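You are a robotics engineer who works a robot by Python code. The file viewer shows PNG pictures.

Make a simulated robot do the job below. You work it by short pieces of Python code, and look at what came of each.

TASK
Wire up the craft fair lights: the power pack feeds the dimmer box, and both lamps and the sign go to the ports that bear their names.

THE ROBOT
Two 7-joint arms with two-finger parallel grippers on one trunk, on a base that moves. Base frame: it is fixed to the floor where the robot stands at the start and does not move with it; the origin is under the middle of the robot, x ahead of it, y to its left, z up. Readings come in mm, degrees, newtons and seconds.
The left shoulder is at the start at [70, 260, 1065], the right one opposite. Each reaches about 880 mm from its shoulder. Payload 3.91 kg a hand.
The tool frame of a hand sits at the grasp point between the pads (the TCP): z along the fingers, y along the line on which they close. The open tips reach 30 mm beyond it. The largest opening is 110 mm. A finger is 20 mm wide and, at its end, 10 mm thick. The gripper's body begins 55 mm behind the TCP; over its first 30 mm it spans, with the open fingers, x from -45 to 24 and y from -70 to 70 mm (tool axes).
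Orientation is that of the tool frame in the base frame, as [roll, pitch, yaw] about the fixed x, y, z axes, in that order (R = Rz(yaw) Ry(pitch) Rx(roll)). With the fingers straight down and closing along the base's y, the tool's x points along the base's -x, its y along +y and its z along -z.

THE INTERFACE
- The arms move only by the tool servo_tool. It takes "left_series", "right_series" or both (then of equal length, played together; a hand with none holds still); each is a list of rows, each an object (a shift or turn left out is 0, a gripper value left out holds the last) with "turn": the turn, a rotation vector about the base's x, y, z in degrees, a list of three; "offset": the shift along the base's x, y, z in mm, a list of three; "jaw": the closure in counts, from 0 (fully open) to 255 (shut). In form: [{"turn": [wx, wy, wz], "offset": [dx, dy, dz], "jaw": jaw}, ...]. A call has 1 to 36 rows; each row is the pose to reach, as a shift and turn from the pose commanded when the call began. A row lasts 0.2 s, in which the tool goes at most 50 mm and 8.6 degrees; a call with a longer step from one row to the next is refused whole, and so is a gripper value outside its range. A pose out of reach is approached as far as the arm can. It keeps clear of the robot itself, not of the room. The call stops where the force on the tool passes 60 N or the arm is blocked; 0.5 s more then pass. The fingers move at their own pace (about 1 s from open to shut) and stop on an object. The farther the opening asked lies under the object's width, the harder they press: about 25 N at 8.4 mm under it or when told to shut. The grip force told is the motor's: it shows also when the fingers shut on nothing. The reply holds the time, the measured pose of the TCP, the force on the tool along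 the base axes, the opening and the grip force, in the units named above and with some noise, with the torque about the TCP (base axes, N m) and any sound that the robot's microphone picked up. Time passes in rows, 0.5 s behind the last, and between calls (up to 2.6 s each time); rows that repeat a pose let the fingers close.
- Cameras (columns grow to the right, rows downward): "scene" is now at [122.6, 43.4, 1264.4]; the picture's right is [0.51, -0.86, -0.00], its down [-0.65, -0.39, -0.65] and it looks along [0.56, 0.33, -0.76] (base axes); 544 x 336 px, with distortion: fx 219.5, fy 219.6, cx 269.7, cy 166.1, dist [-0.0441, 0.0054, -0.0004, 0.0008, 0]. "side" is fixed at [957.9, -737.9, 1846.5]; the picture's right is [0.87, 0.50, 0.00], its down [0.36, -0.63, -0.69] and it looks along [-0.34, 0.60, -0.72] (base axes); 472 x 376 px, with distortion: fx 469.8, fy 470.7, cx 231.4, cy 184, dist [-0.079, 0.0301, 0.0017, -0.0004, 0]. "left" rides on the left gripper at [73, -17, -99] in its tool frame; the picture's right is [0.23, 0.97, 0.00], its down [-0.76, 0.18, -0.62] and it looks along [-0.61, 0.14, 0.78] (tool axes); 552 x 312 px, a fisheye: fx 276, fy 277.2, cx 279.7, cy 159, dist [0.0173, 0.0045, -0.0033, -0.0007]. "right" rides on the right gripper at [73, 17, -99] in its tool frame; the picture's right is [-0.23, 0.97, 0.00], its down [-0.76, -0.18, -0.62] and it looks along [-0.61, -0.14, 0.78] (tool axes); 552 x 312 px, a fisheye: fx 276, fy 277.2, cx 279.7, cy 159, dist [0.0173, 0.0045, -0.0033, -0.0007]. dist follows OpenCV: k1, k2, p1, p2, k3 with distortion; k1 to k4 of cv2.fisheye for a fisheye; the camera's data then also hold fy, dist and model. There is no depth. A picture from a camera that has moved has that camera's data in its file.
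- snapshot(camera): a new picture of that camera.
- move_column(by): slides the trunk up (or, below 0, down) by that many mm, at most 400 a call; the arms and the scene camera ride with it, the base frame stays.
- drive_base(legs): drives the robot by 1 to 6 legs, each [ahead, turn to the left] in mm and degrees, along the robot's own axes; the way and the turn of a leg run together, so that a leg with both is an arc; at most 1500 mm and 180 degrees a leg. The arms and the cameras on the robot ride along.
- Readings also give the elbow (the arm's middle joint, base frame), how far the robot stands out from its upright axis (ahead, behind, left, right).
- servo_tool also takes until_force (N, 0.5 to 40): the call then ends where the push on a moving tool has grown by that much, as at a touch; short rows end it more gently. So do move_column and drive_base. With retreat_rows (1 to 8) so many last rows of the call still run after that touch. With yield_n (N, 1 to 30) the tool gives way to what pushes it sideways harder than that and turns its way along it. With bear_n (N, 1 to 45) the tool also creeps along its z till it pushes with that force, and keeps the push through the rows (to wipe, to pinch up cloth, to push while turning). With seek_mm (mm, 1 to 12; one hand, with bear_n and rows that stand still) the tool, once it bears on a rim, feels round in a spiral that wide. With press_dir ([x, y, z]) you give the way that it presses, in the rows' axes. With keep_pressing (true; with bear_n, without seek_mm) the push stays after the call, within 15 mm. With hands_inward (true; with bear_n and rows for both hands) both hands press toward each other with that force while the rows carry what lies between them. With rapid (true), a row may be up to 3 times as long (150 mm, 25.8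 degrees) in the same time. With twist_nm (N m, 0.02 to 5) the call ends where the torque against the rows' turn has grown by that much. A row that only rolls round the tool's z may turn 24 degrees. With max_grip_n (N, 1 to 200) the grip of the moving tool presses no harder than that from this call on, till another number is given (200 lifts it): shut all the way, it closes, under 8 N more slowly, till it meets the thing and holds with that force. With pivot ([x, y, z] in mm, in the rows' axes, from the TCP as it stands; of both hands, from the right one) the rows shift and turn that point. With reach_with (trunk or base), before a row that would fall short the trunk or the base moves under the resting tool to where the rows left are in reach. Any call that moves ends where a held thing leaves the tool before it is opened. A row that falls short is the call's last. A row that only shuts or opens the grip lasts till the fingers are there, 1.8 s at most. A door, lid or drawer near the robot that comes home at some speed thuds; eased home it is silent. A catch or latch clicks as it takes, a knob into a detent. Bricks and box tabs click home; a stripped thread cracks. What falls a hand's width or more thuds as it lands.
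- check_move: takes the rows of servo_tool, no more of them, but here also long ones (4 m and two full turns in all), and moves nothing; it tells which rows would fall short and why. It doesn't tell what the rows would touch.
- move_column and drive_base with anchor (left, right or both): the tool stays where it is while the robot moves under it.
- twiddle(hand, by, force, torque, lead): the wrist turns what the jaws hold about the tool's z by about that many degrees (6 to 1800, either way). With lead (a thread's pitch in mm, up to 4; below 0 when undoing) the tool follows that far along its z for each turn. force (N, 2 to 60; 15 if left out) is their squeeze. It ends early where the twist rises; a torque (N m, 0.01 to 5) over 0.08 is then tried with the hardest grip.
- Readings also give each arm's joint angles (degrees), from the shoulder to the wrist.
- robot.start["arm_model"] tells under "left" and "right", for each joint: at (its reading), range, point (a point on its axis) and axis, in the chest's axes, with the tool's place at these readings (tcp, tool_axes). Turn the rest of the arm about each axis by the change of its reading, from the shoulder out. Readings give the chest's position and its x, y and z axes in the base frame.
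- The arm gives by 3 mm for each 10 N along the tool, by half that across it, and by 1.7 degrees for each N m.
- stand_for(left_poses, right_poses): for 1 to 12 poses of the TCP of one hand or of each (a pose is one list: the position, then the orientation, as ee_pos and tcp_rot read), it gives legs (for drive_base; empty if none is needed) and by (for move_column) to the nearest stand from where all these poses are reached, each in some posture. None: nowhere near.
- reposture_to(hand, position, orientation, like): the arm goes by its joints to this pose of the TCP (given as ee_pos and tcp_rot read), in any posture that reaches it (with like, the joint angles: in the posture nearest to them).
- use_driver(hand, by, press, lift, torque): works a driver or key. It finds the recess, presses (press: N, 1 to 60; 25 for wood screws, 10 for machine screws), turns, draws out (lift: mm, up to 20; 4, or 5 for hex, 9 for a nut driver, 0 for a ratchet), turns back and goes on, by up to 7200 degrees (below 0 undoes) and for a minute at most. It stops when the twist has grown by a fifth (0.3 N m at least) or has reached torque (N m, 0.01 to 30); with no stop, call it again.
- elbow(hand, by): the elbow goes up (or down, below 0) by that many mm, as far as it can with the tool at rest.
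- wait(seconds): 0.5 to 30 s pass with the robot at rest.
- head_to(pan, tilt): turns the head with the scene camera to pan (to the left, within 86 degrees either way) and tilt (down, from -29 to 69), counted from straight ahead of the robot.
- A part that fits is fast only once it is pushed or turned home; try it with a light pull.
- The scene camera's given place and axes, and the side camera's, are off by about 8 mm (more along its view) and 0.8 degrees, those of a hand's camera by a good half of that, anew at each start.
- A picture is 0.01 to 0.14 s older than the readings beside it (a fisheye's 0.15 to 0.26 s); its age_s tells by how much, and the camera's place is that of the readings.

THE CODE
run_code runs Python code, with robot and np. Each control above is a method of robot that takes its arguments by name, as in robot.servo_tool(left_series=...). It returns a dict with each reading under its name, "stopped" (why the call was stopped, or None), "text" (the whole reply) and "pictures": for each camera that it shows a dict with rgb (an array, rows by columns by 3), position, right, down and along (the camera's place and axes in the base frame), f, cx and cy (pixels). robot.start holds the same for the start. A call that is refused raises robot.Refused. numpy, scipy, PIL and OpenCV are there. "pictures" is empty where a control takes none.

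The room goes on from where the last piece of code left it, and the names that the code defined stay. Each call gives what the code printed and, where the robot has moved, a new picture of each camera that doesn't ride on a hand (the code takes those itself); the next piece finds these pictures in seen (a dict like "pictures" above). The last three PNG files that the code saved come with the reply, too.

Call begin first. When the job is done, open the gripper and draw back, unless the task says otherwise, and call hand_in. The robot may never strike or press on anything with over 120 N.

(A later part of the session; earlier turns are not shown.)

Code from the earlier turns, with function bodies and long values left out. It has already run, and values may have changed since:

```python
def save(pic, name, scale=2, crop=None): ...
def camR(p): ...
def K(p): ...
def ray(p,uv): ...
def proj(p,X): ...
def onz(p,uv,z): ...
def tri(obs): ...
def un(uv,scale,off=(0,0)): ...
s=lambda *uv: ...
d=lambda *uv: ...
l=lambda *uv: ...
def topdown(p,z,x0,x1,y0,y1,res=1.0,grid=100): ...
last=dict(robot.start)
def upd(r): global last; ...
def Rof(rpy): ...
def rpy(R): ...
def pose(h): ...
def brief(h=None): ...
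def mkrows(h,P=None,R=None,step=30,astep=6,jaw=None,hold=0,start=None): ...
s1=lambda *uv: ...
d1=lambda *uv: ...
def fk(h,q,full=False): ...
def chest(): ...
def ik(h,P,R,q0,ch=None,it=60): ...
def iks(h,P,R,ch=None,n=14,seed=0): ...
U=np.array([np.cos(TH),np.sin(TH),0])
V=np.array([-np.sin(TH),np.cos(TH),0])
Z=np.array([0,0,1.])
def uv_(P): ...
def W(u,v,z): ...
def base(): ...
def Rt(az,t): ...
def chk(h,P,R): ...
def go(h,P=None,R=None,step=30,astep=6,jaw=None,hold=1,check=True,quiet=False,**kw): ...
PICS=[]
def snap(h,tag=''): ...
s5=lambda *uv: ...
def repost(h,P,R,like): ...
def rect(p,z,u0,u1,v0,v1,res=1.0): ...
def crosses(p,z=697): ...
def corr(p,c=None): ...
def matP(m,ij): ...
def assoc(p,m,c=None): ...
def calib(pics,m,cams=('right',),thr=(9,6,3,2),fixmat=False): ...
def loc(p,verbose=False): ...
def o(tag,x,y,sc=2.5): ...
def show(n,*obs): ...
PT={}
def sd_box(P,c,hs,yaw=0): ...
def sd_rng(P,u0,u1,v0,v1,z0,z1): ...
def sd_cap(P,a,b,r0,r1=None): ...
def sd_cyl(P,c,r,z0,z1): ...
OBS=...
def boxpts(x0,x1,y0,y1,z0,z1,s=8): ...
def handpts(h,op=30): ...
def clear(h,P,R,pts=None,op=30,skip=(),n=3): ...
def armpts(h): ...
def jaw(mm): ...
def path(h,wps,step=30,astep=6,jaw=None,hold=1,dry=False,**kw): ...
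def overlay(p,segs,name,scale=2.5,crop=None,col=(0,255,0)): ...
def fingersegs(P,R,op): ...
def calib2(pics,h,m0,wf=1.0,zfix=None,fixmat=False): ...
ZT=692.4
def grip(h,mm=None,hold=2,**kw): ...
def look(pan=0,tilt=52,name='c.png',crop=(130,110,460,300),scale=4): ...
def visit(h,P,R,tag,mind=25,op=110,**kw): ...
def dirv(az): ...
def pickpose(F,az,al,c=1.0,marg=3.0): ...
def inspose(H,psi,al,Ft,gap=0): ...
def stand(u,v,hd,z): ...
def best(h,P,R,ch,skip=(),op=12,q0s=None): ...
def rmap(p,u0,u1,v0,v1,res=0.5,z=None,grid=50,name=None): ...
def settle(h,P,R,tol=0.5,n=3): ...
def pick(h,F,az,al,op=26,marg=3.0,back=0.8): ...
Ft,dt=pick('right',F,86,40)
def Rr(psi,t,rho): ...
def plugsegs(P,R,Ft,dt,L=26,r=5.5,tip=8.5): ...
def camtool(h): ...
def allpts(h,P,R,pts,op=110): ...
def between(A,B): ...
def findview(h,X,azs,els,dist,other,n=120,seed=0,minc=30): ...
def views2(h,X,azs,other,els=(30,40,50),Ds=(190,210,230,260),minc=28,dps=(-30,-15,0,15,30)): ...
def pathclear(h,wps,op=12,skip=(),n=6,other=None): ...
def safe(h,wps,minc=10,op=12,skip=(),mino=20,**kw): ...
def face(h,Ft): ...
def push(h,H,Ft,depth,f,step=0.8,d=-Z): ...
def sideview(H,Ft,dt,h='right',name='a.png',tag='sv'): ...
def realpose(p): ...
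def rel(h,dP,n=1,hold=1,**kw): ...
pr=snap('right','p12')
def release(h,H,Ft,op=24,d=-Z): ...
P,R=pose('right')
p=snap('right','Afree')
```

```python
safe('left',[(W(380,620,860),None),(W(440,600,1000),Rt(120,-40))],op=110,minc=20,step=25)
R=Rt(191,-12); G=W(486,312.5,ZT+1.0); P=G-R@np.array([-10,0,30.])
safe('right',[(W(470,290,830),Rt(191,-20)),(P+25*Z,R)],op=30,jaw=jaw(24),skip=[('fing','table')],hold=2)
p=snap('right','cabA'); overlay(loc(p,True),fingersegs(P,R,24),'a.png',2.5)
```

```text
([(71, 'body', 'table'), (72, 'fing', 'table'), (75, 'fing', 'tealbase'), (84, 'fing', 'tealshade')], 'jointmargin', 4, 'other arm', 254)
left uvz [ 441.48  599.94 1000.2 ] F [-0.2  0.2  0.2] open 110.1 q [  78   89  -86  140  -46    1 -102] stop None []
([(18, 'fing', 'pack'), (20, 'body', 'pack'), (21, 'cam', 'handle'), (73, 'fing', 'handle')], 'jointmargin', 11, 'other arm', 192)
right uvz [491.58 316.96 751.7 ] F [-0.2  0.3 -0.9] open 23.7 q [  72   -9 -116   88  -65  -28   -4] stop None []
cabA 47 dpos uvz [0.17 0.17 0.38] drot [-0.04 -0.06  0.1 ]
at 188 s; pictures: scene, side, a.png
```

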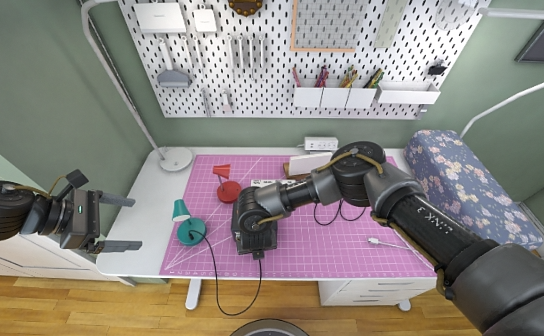

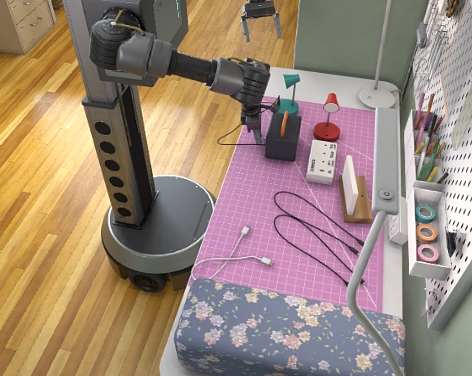

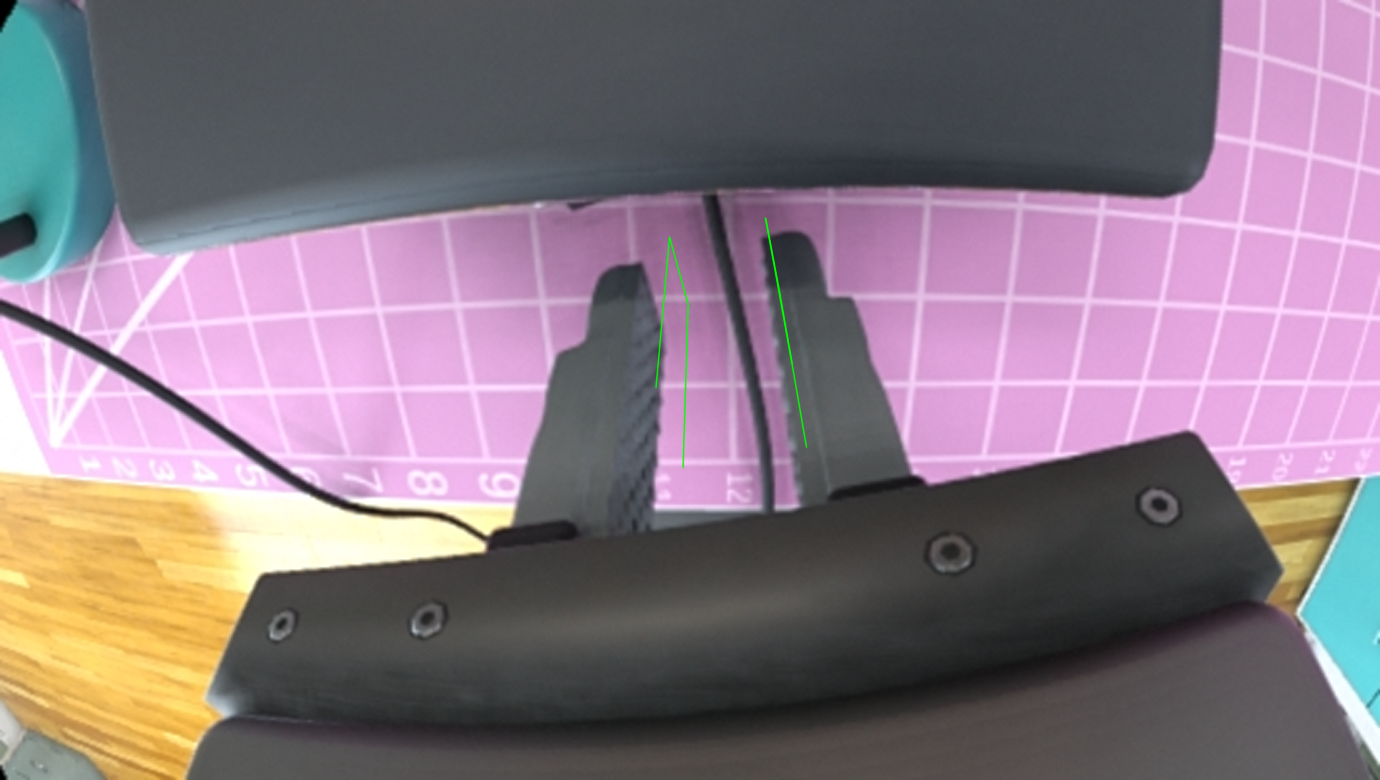

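```python
G=W(470,310,ZT+1.0); P=G-R@np.array([-10,0,30.]); print(clear('right',P,R,skip=[('fing','table')]))
path('right',[(P+7*Z,R)],step=10)
r=path('right',[(P-4*Z,R)],step=1.2,hold=0,until_force=2.0)
rel('right',1.0*Z); grip('right')
path('right',[(P+25*Z-20*U,None),(W(470,200,760),None)],step=12,hold=2)
p=snap('right','cabA2'); save(p,'a.png',2.5); p1=look(name='c.png',crop=(120,150,400,336),scale=4)
```

```text
[(20, 'cam', 'handle'), (28, 'cam', 'pack'), (31, 'body', 'pack')]
right uvz [472.23 309.66 730.  ] F [ 1.1 -0.2  0. ] open 23.7 q [  70   -9 -118   89  -64  -31   -3] stop None []
right uvz [473.81 309.75 723.7 ] F [ 0.5  0.5 -0.2] open 23.7 q [  69   -9 -118   88  -64  -31   -4] stop stopped in row 8 (right hand): the force on the tool changed by as much as was asked; the commanded pose now lies on the row's line, as far along as the tool got []
right open 3.1 gf 24.8 F [ 0.7 -0.7  0. ] stop None
right uvz [469.49 199.49 761.4 ] F [-0.4  0.6 -0.2] open 3.1 q [  74    7 -117  109  -66  -36    0] stop None []
at 195 s; pictures: scene, side, a.png, c.png
```

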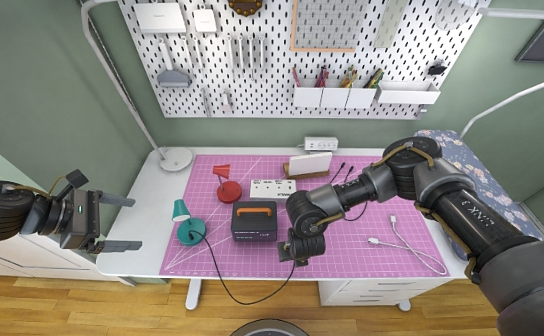

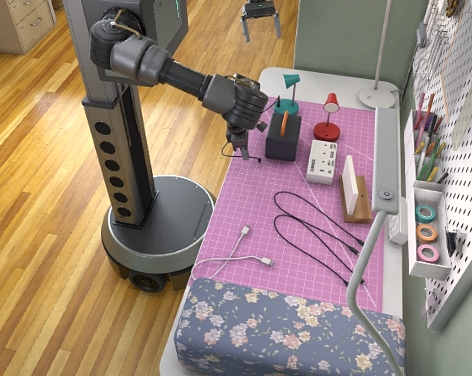

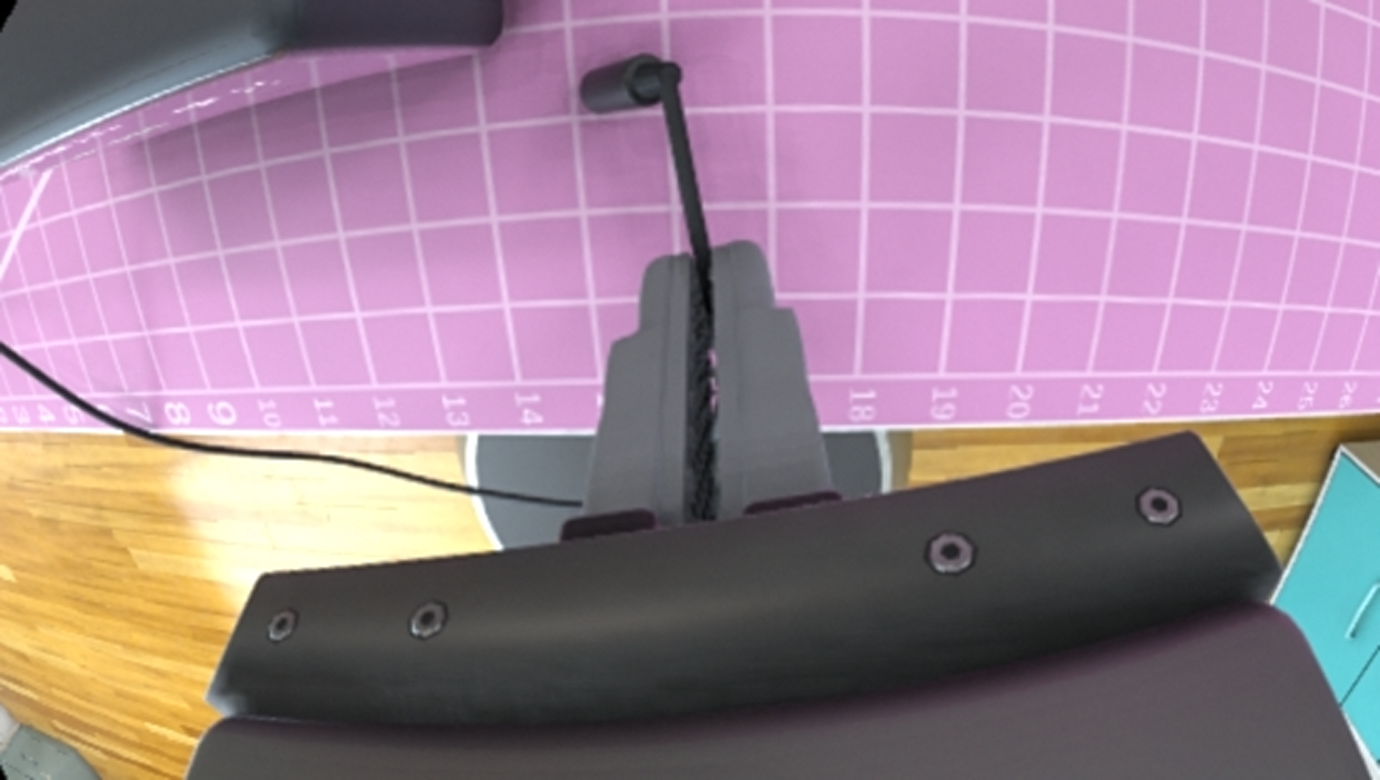

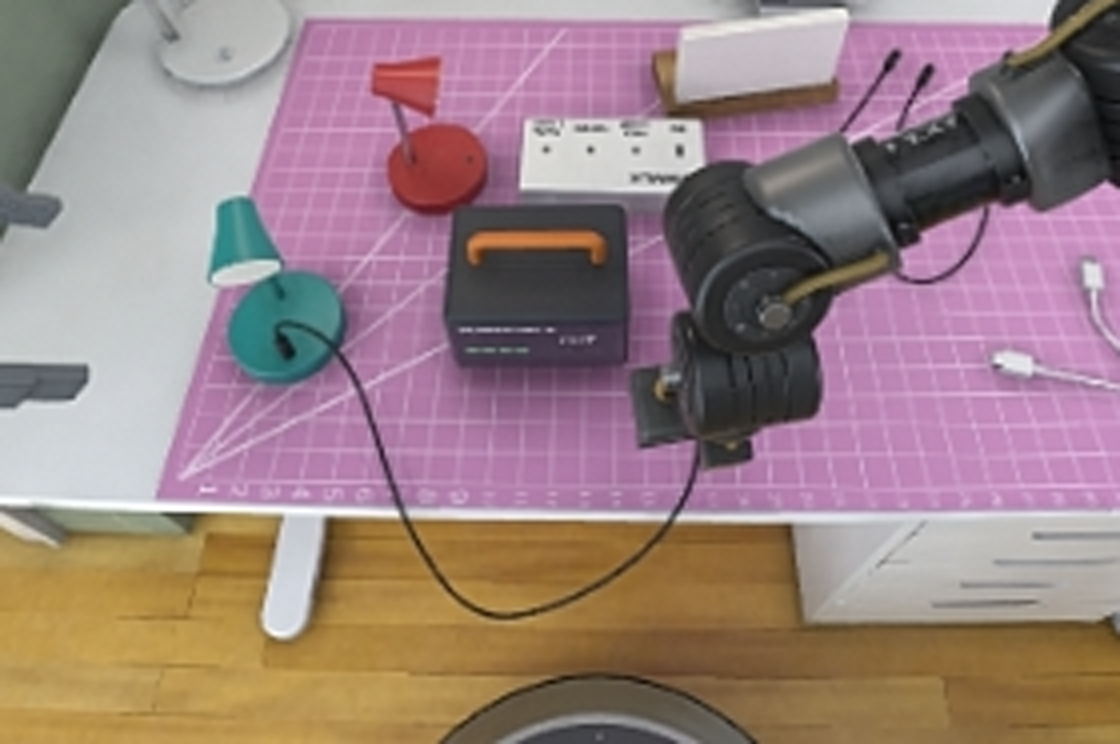

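```python
R=Rt(160,-12)
safe('right',[(W(520,130,778),R),(W(535,125,775),R),(W(490,90,735),R),(W(478,80,726.5),R)],step=10,skip=[('fing','table')],hold=2)
p=snap('right','cabA3'); save(p,'a.png',2.5)
grip('right',26,hold=3)
path('right',[(W(480,80,780),None),(W(500,70,830),Rt(200,-35))],step=15,hold=3,jaw=jaw(40))
grip('right',110,hold=3)
p=snap('right','cabA4'); save(p,'b.png',2.5); p1=look(name='c.png',crop=(120,150,400,336),scale=4)
```

```text
([(42, 'body', 'pack'), (59, 'fing', 'pack'), (68, 'body', 'handle'), (79, 'body', 'table')], 'jointmargin', 14, 'other arm', 307)
right uvz [476.7   80.33 726.  ] F [ 0.3  0.6 -0.3] open 3.1 q [  70   22 -120  109  -64  -40   17] stop None []
right open 24.9 gf 0.1 F [ 0.2 -0.2  0.1] stop None
right uvz [499.54  70.99 830.3 ] F [ 0.1 -0.5  0.3] open 40.0 q [  70   44 -114  130  -37  -62  -51] stop None []
right open 109.7 gf 0.0 F [-0.3  0.6 -1. ] stop None
at 206 s; pictures: scene, side, a.png, b.png, c.png
```

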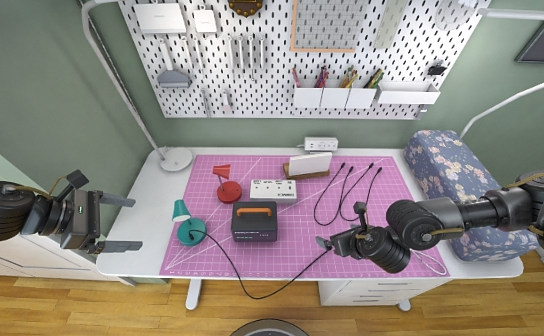

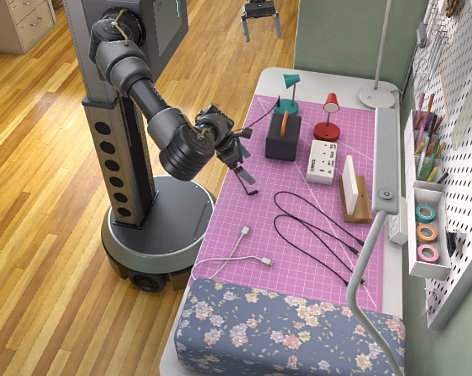

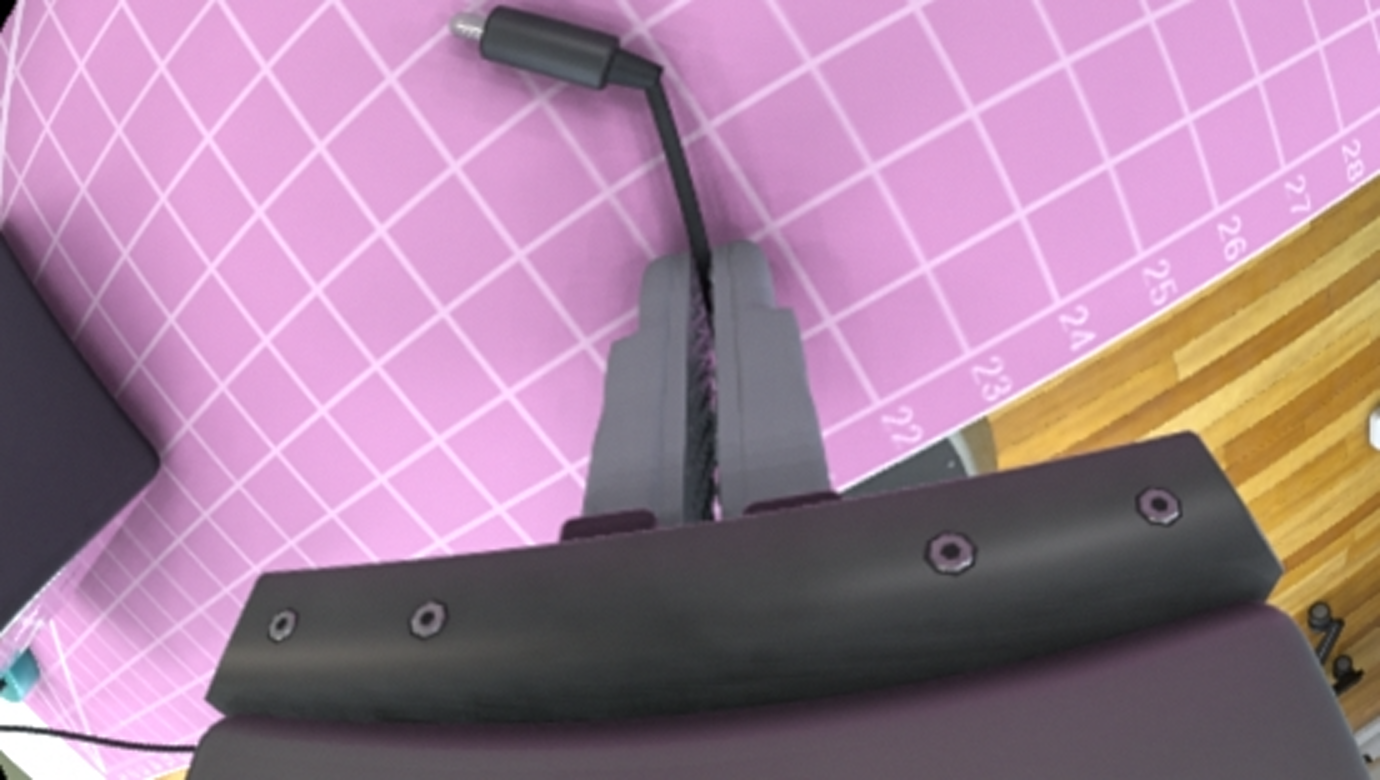

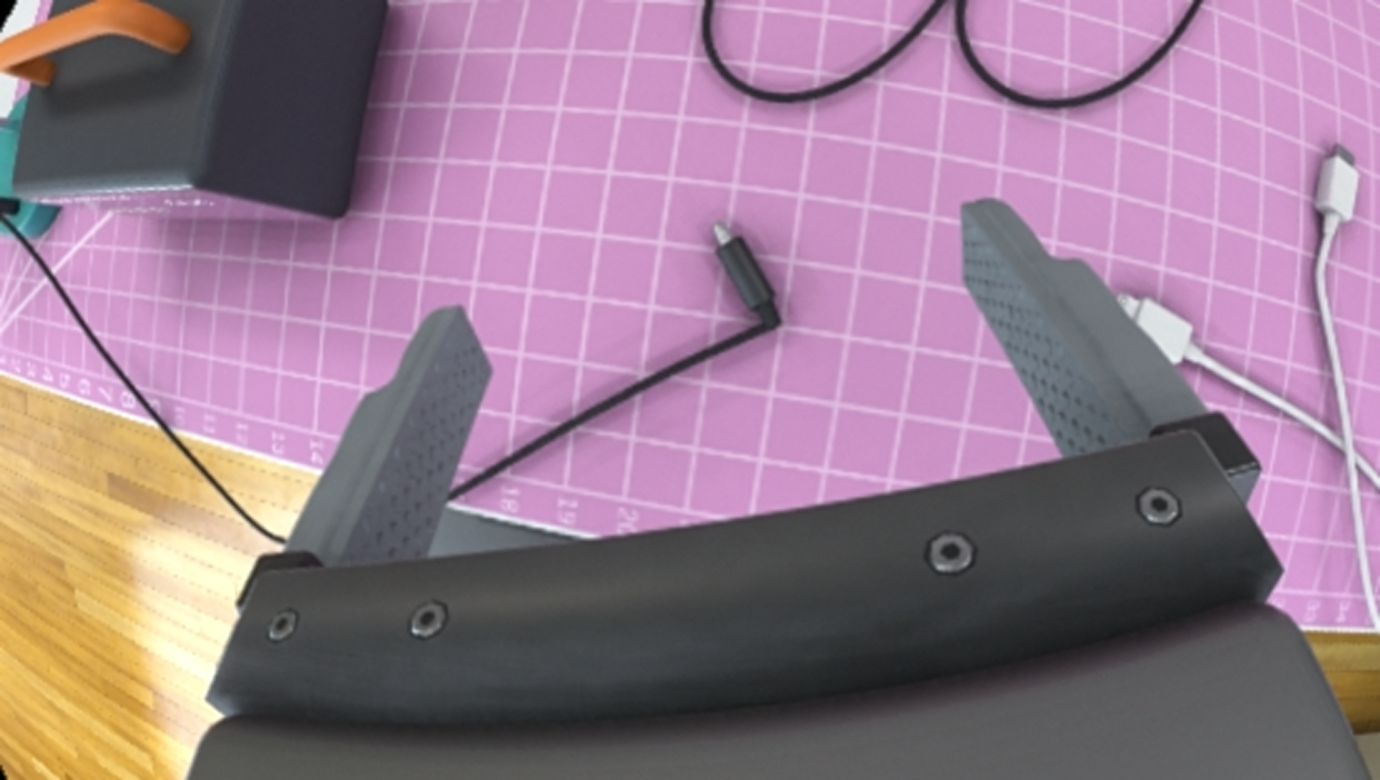

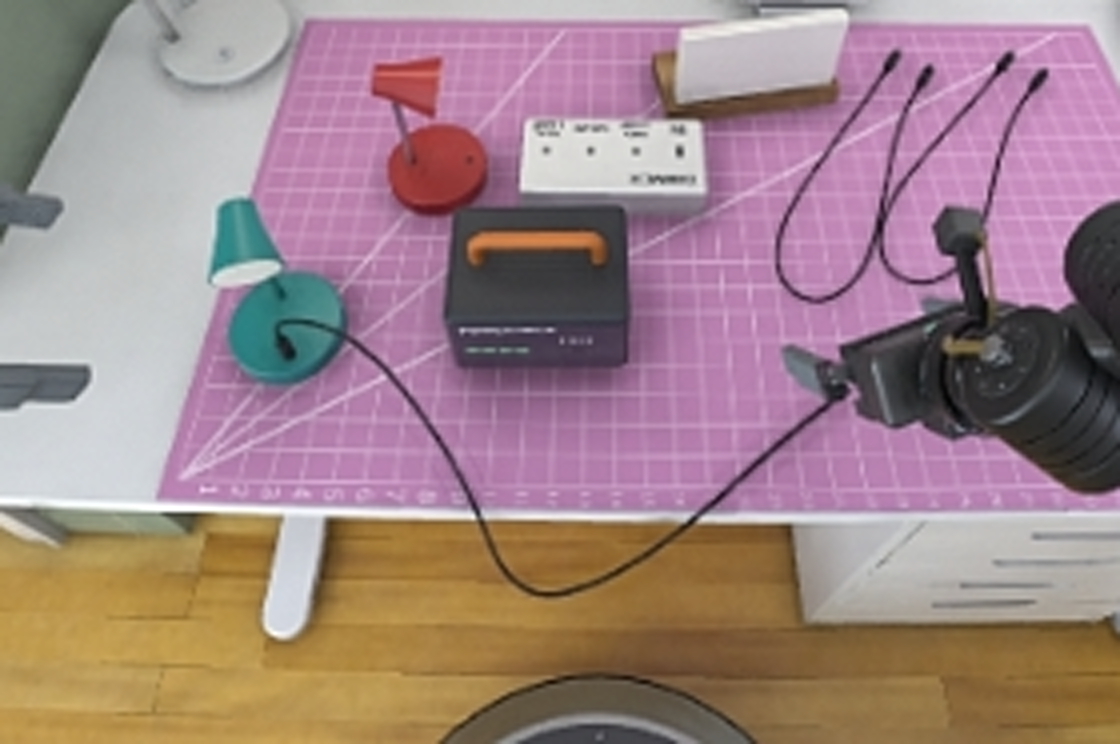

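```python
T={p['tag']:p for p in PICS}
rmap(loc(T['far']),820,950,-260,-10,0.2,z=ZT+5.6,grid=25,name='a.png')
al=27
FB2=W(886,-94,ZT+5.6)
Pp,Rp,Ft,dt=pickpose(FB2,-30,al); Pi,Ri=inspose(PT['sign'],-106,al,Ft)
for st in [(240,330,-30,1100),(240,330,-40,1100),(240,330,-50,1100),(240,300,-40,1100),(240,300,-40,1170),(270,300,-40,1150),(270,300,-50,1150),(240,270,-40,1150)]:
    ch=stand(*st); print(st); print('   pick',best('left',Pp,Rp,ch,skip=[('fing','table')],op=30,q0s=(60,))); print('   ins ',best('left',Pi,Ri,ch,skip=[('fing','signbase')],q0s=(-90,)))
```

```text
(240, 330, -30, 1100)
   pick None
   ins  (49, [70, 36, -98, 67, -15, 35, -122], [(11, 'body', 'panel'), (12, 'j5', 'pegboard')])
(240, 330, -40, 1100)
   pick (21, [69, -2, -62, 33, -54, -48, 106], [(23, 'body', 'panel'), (42, 'wrist', 'panel')])
   ins  (50, [65, 53, -94, 79, -13, 30, -122], [(11, 'body', 'panel'), (12, 'j5', 'pegboard')])
(240, 330, -50, 1100)
   pick (17, [65, 15, -59, 54, -67, -52, 125], [(23, 'body', 'panel'), (39, 'j5', 'bins')])
   ins  (51, [56, 68, -90, 88, -7, 28, -121], [(11, 'body', 'panel'), (12, 'j5', 'pegboard')])
(240, 300, -40, 1100)
   pick (23, [67, 4, -62, 45, -61, -51, 115], [(23, 'body', 'panel'), (42, 'wrist', 'panel')])
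   ins  (49, [64, 56, -94, 81, -13, 31, -123], [(11, 'body', 'panel'), (12, 'j5', 'pegboard')])
(240, 300, -40, 1170)
   pick (25, [62, 2, -64, 37, -46, -47, 103], [(23, 'body', 'panel'), (42, 'wrist', 'panel')])
   ins  (48, [58, 50, -98, 70, -5, 36, -124], [(11, 'body', 'panel'), (12, 'j5', 'pegboard')])
(270, 300, -40, 1150)
   pick (26, [60, 3, -61, 48, -53, -55, 110], [(23, 'body', 'panel'), (42, 'wrist', 'panel')])
   ins  (47, [58, 54, -95, 81, -7, 29, -125], [(11, 'body', 'panel'), (12, 'j5', 'pegboard')])
(270, 300, -50, 1150)
   pick (19, [55, 17, -54, 63, -65, -60, 124], [(23, 'body', 'panel'), (31, 'j5', 'bins')])
   ins  (48, [48, 68, -91, 89, 1, 27, -124], [(11, 'body', 'panel'), (12, 'j5', 'pegboard')])
(240, 270, -40, 1150)
   pick (29, [60, 8, -62, 51, -55, -52, 112], [(23, 'body', 'panel'), (42, 'wrist', 'panel')])
   ins  (47, [59, 56, -97, 76, -7, 36, -125], [(11, 'body', 'panel'), (12, 'j5', 'pegboard')])
at 206 s; pictures: a.png
```

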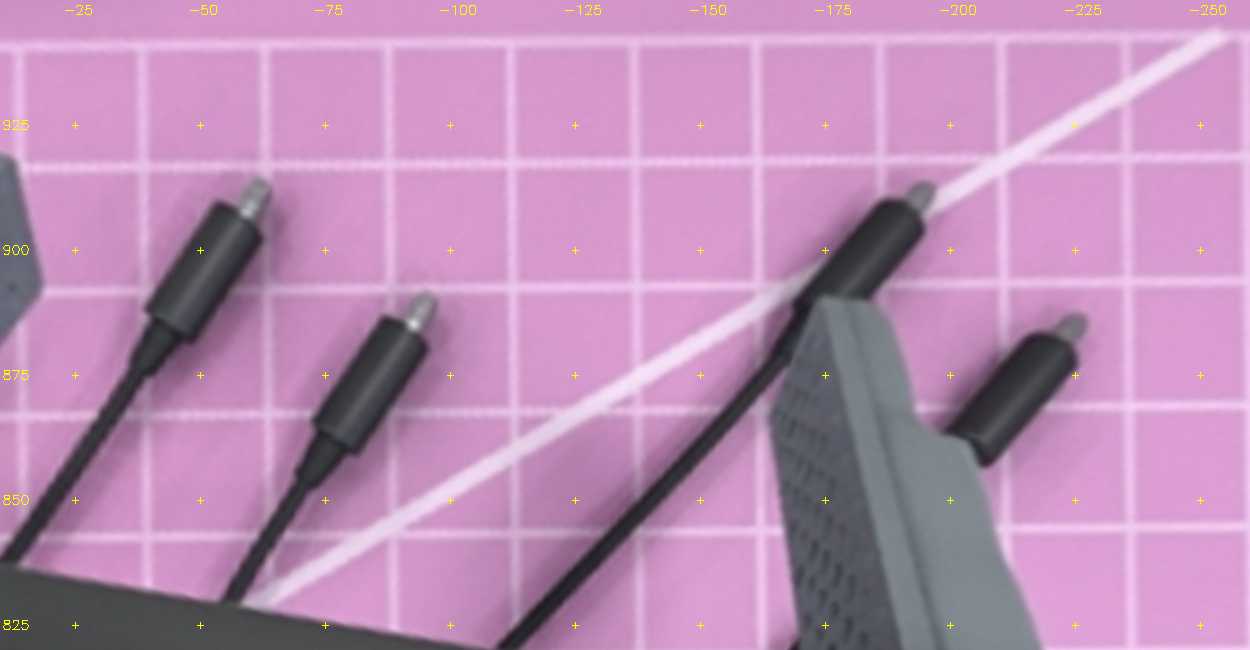

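```python
safe('right',[(W(520,-40,980),Rt(215,-35))],op=110,step=30)
safe('left',[(W(560,480,1020),Rt(130,-45)),(W(760,380,980),Rt(165,-90))],op=110,step=30,hold=3)
p=snap('left','peg1'); save(p,'a.png',2.5)
safe('left',[(W(770,250,960),Rt(150,-95))],op=110,step=30,hold=3)
p=snap('left','peg2'); save(p,'b.png',2.5)
p=snap('scene','peg0'); save(p,'c.png',5,(130,40,400,200))
q,e,m,pts=ik('left',Pi,Ri,[59,56,-97,76,-7,36,-125],stand(240,275,-40,1150)); print([uv_(a) for a in pts[3:]])
```

```text
([(132, 'fing', 'table'), (139, 'fing', 'pack'), (164, 'fing', 'handle'), (248, 'body', 'cushion')], 'jointmargin', 5, 'other arm', 410)
right uvz [517.01 -40.75 978.2 ] F [-0.1  0.6  0.7] open 109.7 q [  96   73 -106  138  -49  -23  -68] stop None []
([(60, 'j5', 'tealshade'), (65, 'fore', 'tealshade'), (72, 'body', 'redshade'), (98, 'elbow', 'lwall')], 'jointmargin', 4, 'other arm', 346)
left uvz [759.58 380.03 979.1 ] F [-0.3 -0.5 -0.6] open 110.1 q [  46   26  -78   94   41  -33 -139] stop None []
([(38, 'j5', 'handle'), (45, 'fore', 'handle'), (62, 'j5', 'tealshade'), (65, 'wrist', 'handle')], 'jointmargin', 36, 'other arm', 260)
left uvz [770.5  248.01 961.7 ] F [ 0.5 -0.7 -0.4] open 110.1 q [  48   12  -81   77   34  -16 -133] stop None []
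[array([ 804.68,  523.88, 1020.18]), array([912.93, 366.99, 884.13]), array([935.43, 314.34, 831.84]), array([921.93, 267.23, 806.86])]
at 214 s; pictures: scene, side, a.png, b.png, c.png
```

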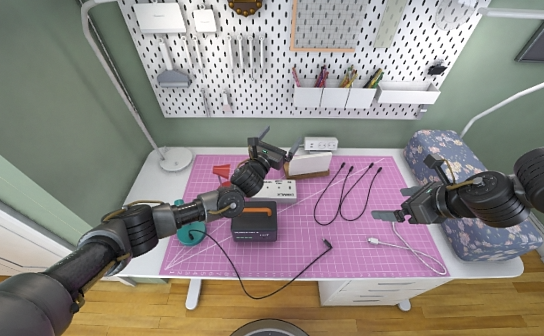

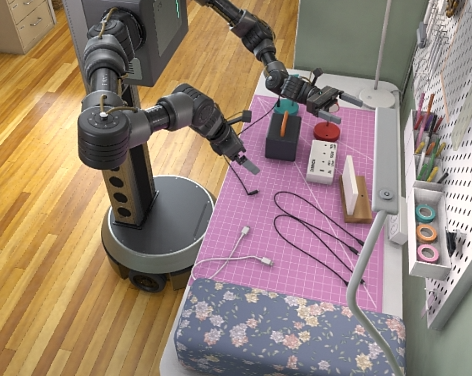

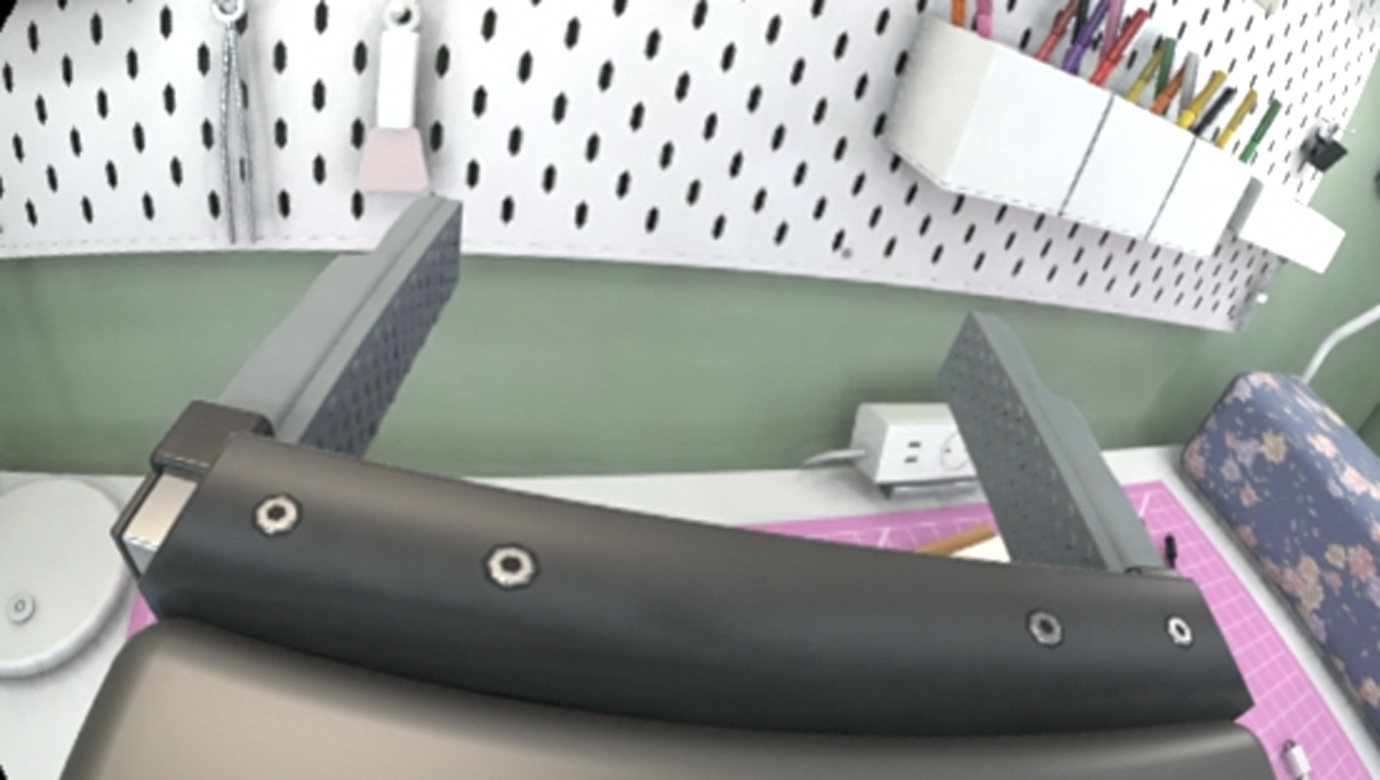

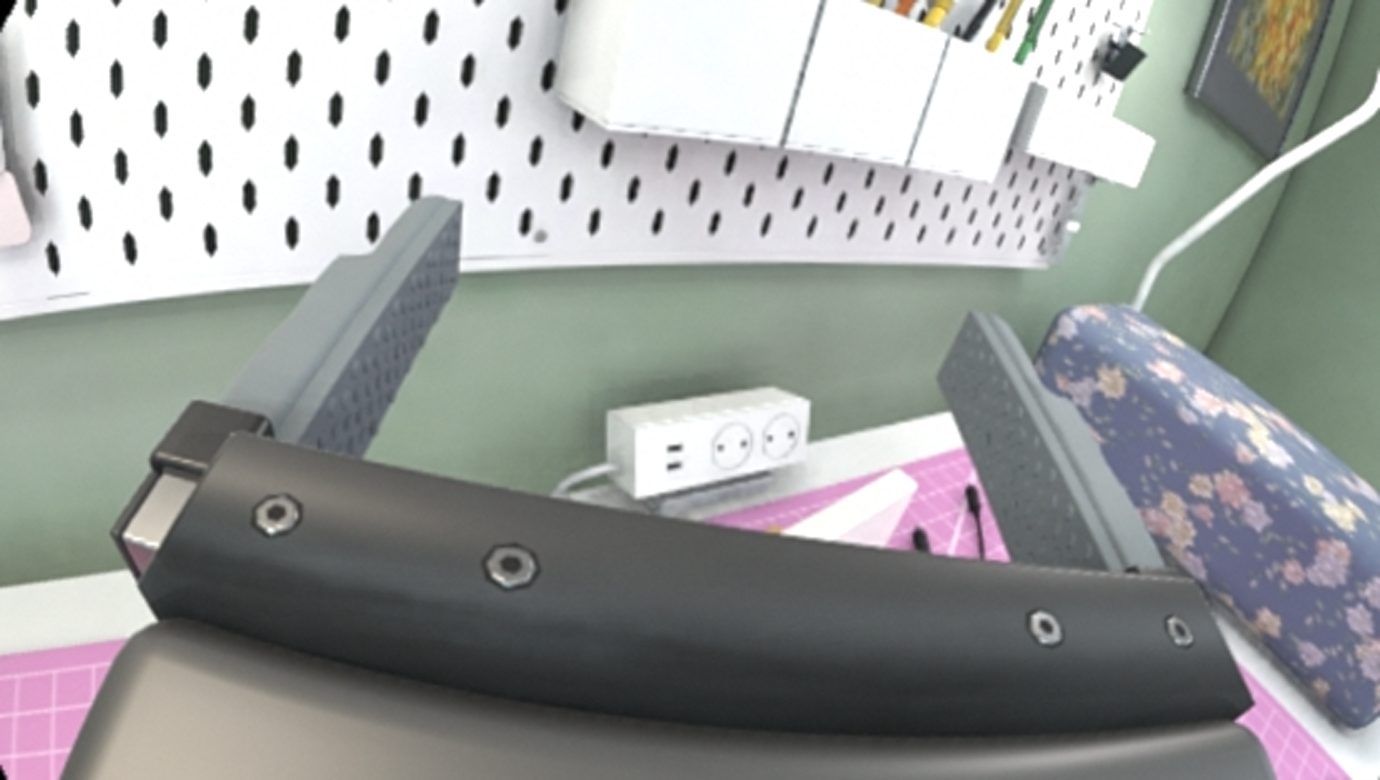

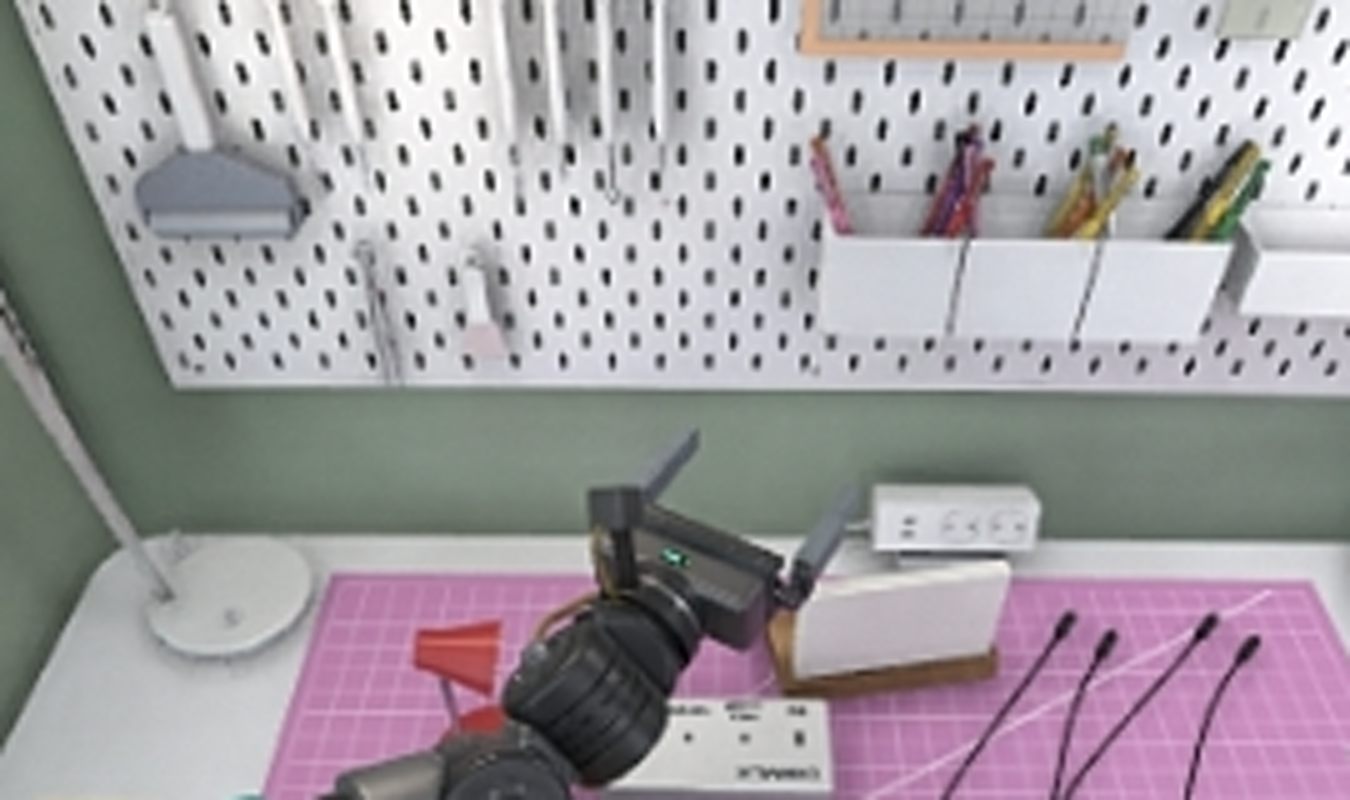

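```python
T={p['tag']:p for p in PICS}
oc_=lambda t_,x,y:(corr(T[t_]),un((x,y),2.5))
show('screw',oc_('peg1',847,254),oc_('peg2',540,236))
show('bin BL front',oc_('peg1',945,187),oc_('peg2',607,126))
show('bin BL back',oc_('peg1',888,145),oc_('peg2',557,97))
show('scraper',oc_('peg1',427,191),oc_('peg2',31,241))
show('strip TL front',oc_('peg1',880,426),oc_('peg2',633,426))
show('strip TL back',oc_('peg1',858,405),oc_('peg2',608,411))
show('tray BR',oc_('peg1',1322,272),oc_('peg2',1135,186))
safe('left',[(W(680,300,1020),Rt(135,-60)),(W(540,300,1030),Rt(115,-45))],op=110,step=30)
brief()
print(uv_(last['left_elbow']),uv_(last['right_elbow']))
```

```text
screw [1031.36  181.77  875.54] [1.2, 1.2]
bin BL front [954.08 189.9  959.31] [0.8, 0.8]
bin BL back [1019.57  188.96  957.41] [0.8, 0.8]
scraper [1011.03  447.19  901.42] [0.9, 0.9]
strip TL front [1015.35  102.49  738.59] [3.2, 3.2]
strip TL back [1044.95  107.48  733.19] [1.4, 1.4]
tray BR [ 947.78 -313.54  987.75] [0.2, 0.2]
([(75, 'j5', 'handle'), (82, 'fore', 'handle'), (89, 'fore', 'tealshade'), (92, 'elbow', 'lwall')], 'jointmargin', 16, 'other arm', 225)
left uvz [ 539.41  301.2  1029.  ] F [-0.3  0.1 -0.3] open 110.1 q [ 82  32 -81 129 -56 -23 -69] stop None []
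left pos [ 439.3  434.4 1029. ] rot [-179.9  -45.4  -49.8] F [-0.3  0.1 -0.3] T [-0.01, 0.0, 0.0] open 110.1 gf 0.1 
   q [82.4, 32.1, -81.0, 128.8, -56.2, -22.8, -68.9] elb [271.5, 809.8, 1191.9] stopped None
right pos [509.1  98.7 978.5] rot [-179.9  -35.4   50.3] F [-1.   0.4 -0.4] T [0.01, -0.02, 0.01] open 109.7 gf 0.0 
   q [97.0, 72.6, -107.6, 138.4, -48.4, -22.9, -68.0] elb [378.2, -252.9, 1237.3] stopped None
[ 478.04  707.79 1191.9 ] [ 296.86 -344.77 1237.3 ]
at 217 s; pictures: scene, side
```

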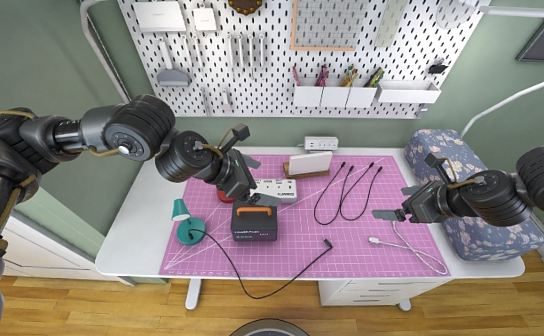

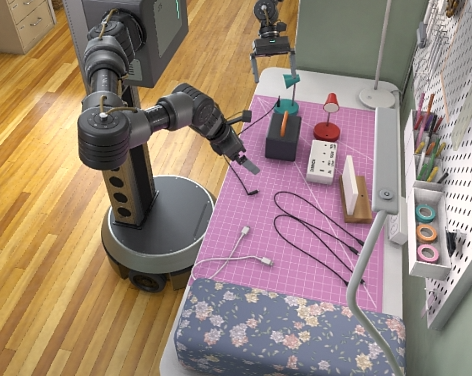

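```python
OBS['wall']=lambda P:1035-P[:,0]
OBS['pegboard']=lambda P:np.minimum(sd_rng(P,1018,1050,-400,720,855,2000),sd_rng(P,995,1050,435,720,860,2000))
OBS['bins']=lambda P:sd_rng(P,942,1050,-380,195,952,1150)
r=upd(robot.drive_base(legs=[[158,0],[0,-40]],until_force=15)); print(r['text'])
print(uv_(base()[0]),base()[1]-15.5)
```

```text
time: 226.2
left_ee_pos: [591.8, 162.9, 1028.8]
left_tcp_rot: [-179.8, -45.4, -89.9]
left_force: [0.5, -0.7, -0.2]
left_ft_torque: [-0.04, -0.01, 0.0]
left_opening: 110.1
left_finger_force: 0.1
left_joint angles: [82.4, 32.0, -81.1, 128.9, -56.2, -22.9, -68.9]
left_elbow: [706.9, 559.6, 1189.2]
right_ee_pos: [429.3, -138.1, 978.5]
right_tcp_rot: [-179.9, -35.4, 10.2]
right_force: [0.4, -0.4, 0.2]
right_ft_torque: [0.03, 0.01, -0.02]
right_opening: 109.7
right_finger_force: 0.1
right_joint angles: [97.0, 72.6, -107.6, 138.4, -48.4, -22.9, -68.0]
right_elbow: [103.0, -322.9, 1237.2]
trunk travel left (down, up): [-740.0, 200.0]
robot x, y, heading: [156.6, 325.1, -24.0]
stands out: [530.0, 284.0, 502.0, 682.0]
chest position: [160.4, 323.7, 1230.1]
chest axes: [[0.9138, -0.4062, -0.0001], [0.4062, 0.9138, 0.0001], [0.0001, -0.0002, 1.0]]
head pan, tilt: [0.0, 48.1]
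[237.78 271.43   0.  ] -39.5
at 226 s; pictures: scene, side
```

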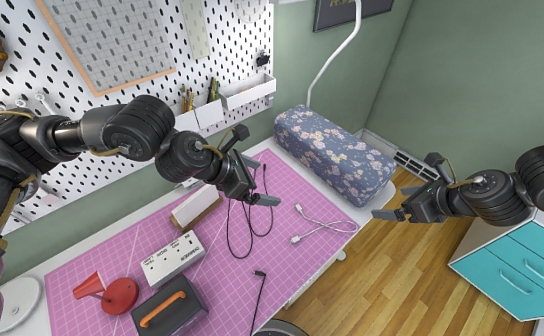

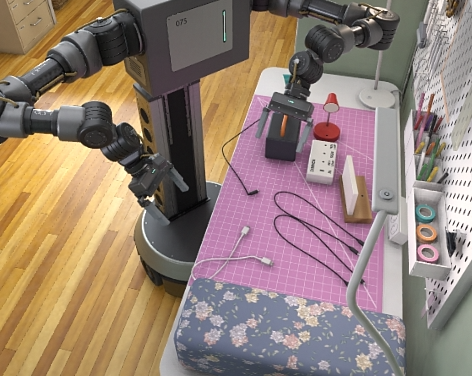

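```python
r=upd(robot.move_column(by=-60)); upd(robot.head_to(pan=35,tilt=50))
safe('left',[(W(790,-70,880),Rt(130,-38))],op=110,step=25,hold=3)
p=snap('left','B2top'); rmap(loc(p,True),800,950,-200,20,0.2,z=ZT+5.6,grid=25,name='a.png')
FB2=W(883.7,-91.2,ZT+5.6); al=27
Pp,Rp,Ft,dt=pickpose(FB2,-33.2,al)
safe('left',[(W(770,-70,900),Rr(-45,33,90))],op=30,jaw=jaw(26))
safe('left',[(W(800,-70,890),Rr(-35,28,0))],op=30)
print(pathclear('left',[(Pp+100*Z,Rp),(Pp,Rp)],op=30,skip=[('fing','table')]))
```

```text
([(72, 'fing', 'panel'), (82, 'elbow', 'bins'), (87, 'body', 'panel'), (111, 'upper', 'bins')], 'jointmargin', 19, 'other arm', 229)
left uvz [790.39 -68.31 879.6 ] F [ 0.9  0.1 -0.3] open 110.1 q [ 79  19 -87  93 -67 -43 -38] stop None []
B2top 106 dpos uvz [-0.96 -2.01 -0.82] drot [-0.09 -0.04  0.01]
([(83, 'elbow', 'bins'), (95, 'body', 'panel'), (97, 'fing', 'panel'), (100, 'cam', 'bins')], 'jointmargin', 16, 'other arm', 298)
left uvz [770.53 -71.83 900.5 ] F [ 0.5  0.1 -0.5] open 25.1 q [ 90  13 -98  92 -72 -31  70] stop None []
([(90, 'body', 'bins'), (91, 'elbow', 'bins'), (95, 'fing', 'panel'), (112, 'upper', 'bins')], 'jointmargin', 8, 'other arm', 292)
left uvz [799.46 -70.41 889.6 ] F [0.3 0.2 0.2] open 25.1 q [ 92  11 -99  82 -75 -24 165] stop None []
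([(16, 'body', 'panel'), (35, 'wrist', 'panel'), (49, 'body', 'signbase'), (51, 'body', 'bins')], 'jointmargin', 8, 'other arm', 301)
at 240 s; pictures: scene, side, a.png
```

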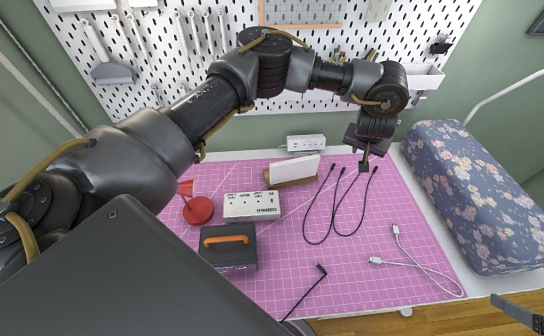

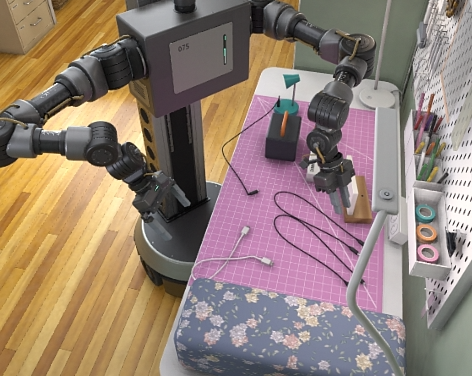

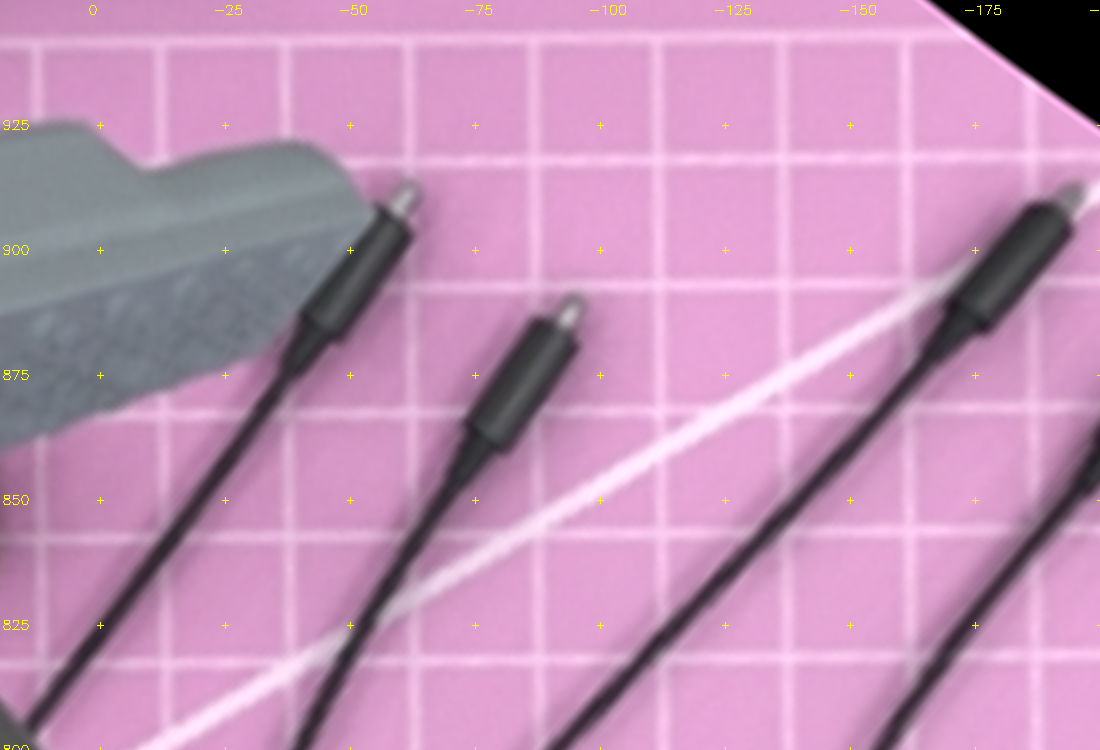

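```python
safe('left',[(Pp+90*Z-10*V,Rt(-31,27)),(Pp+25*Z,Rt(-31,27))],op=30,skip=[('fing','table')],step=15,hold=3)
print(clear('left',*pose('left'),armpts('left'),op=30,skip=[('fing','table')]))
p=snap('left','hovB2'); Pr,Rr_=realpose(p); print('real-meas',uv_(Pr-p['tcp'][0]),len(p['X']))
Pp,Rp,Ft,dt=pickpose(FB2,-31,al)
overlay(loc(p,True),fingersegs(Pp,Rp,26)+plugsegs(Pp,Rp,Ft,dt),'a.png',2.5)
p2=snap('side'); save(p2,'b.png',5,(260,110,420,290))
```

```text
([(19, 'body', 'panel'), (46, 'wrist', 'panel'), (57, 'body', 'bins'), (65, 'fing', 'panel')], 'jointmargin', 8, 'other arm', 299)
left uvz [862.8  -78.12 749.8 ] F [-0.4  0.8  0.3] open 25.1 q [  79    7 -105   56  -55  -23  146] stop None []
[(20, 'body', 'panel'), (47, 'wrist', 'panel'), (66, 'fing', 'panel')]
real-meas [-0.16 -1.35 -0.42] 54
at 243 s; pictures: scene, side, a.png, b.png
```

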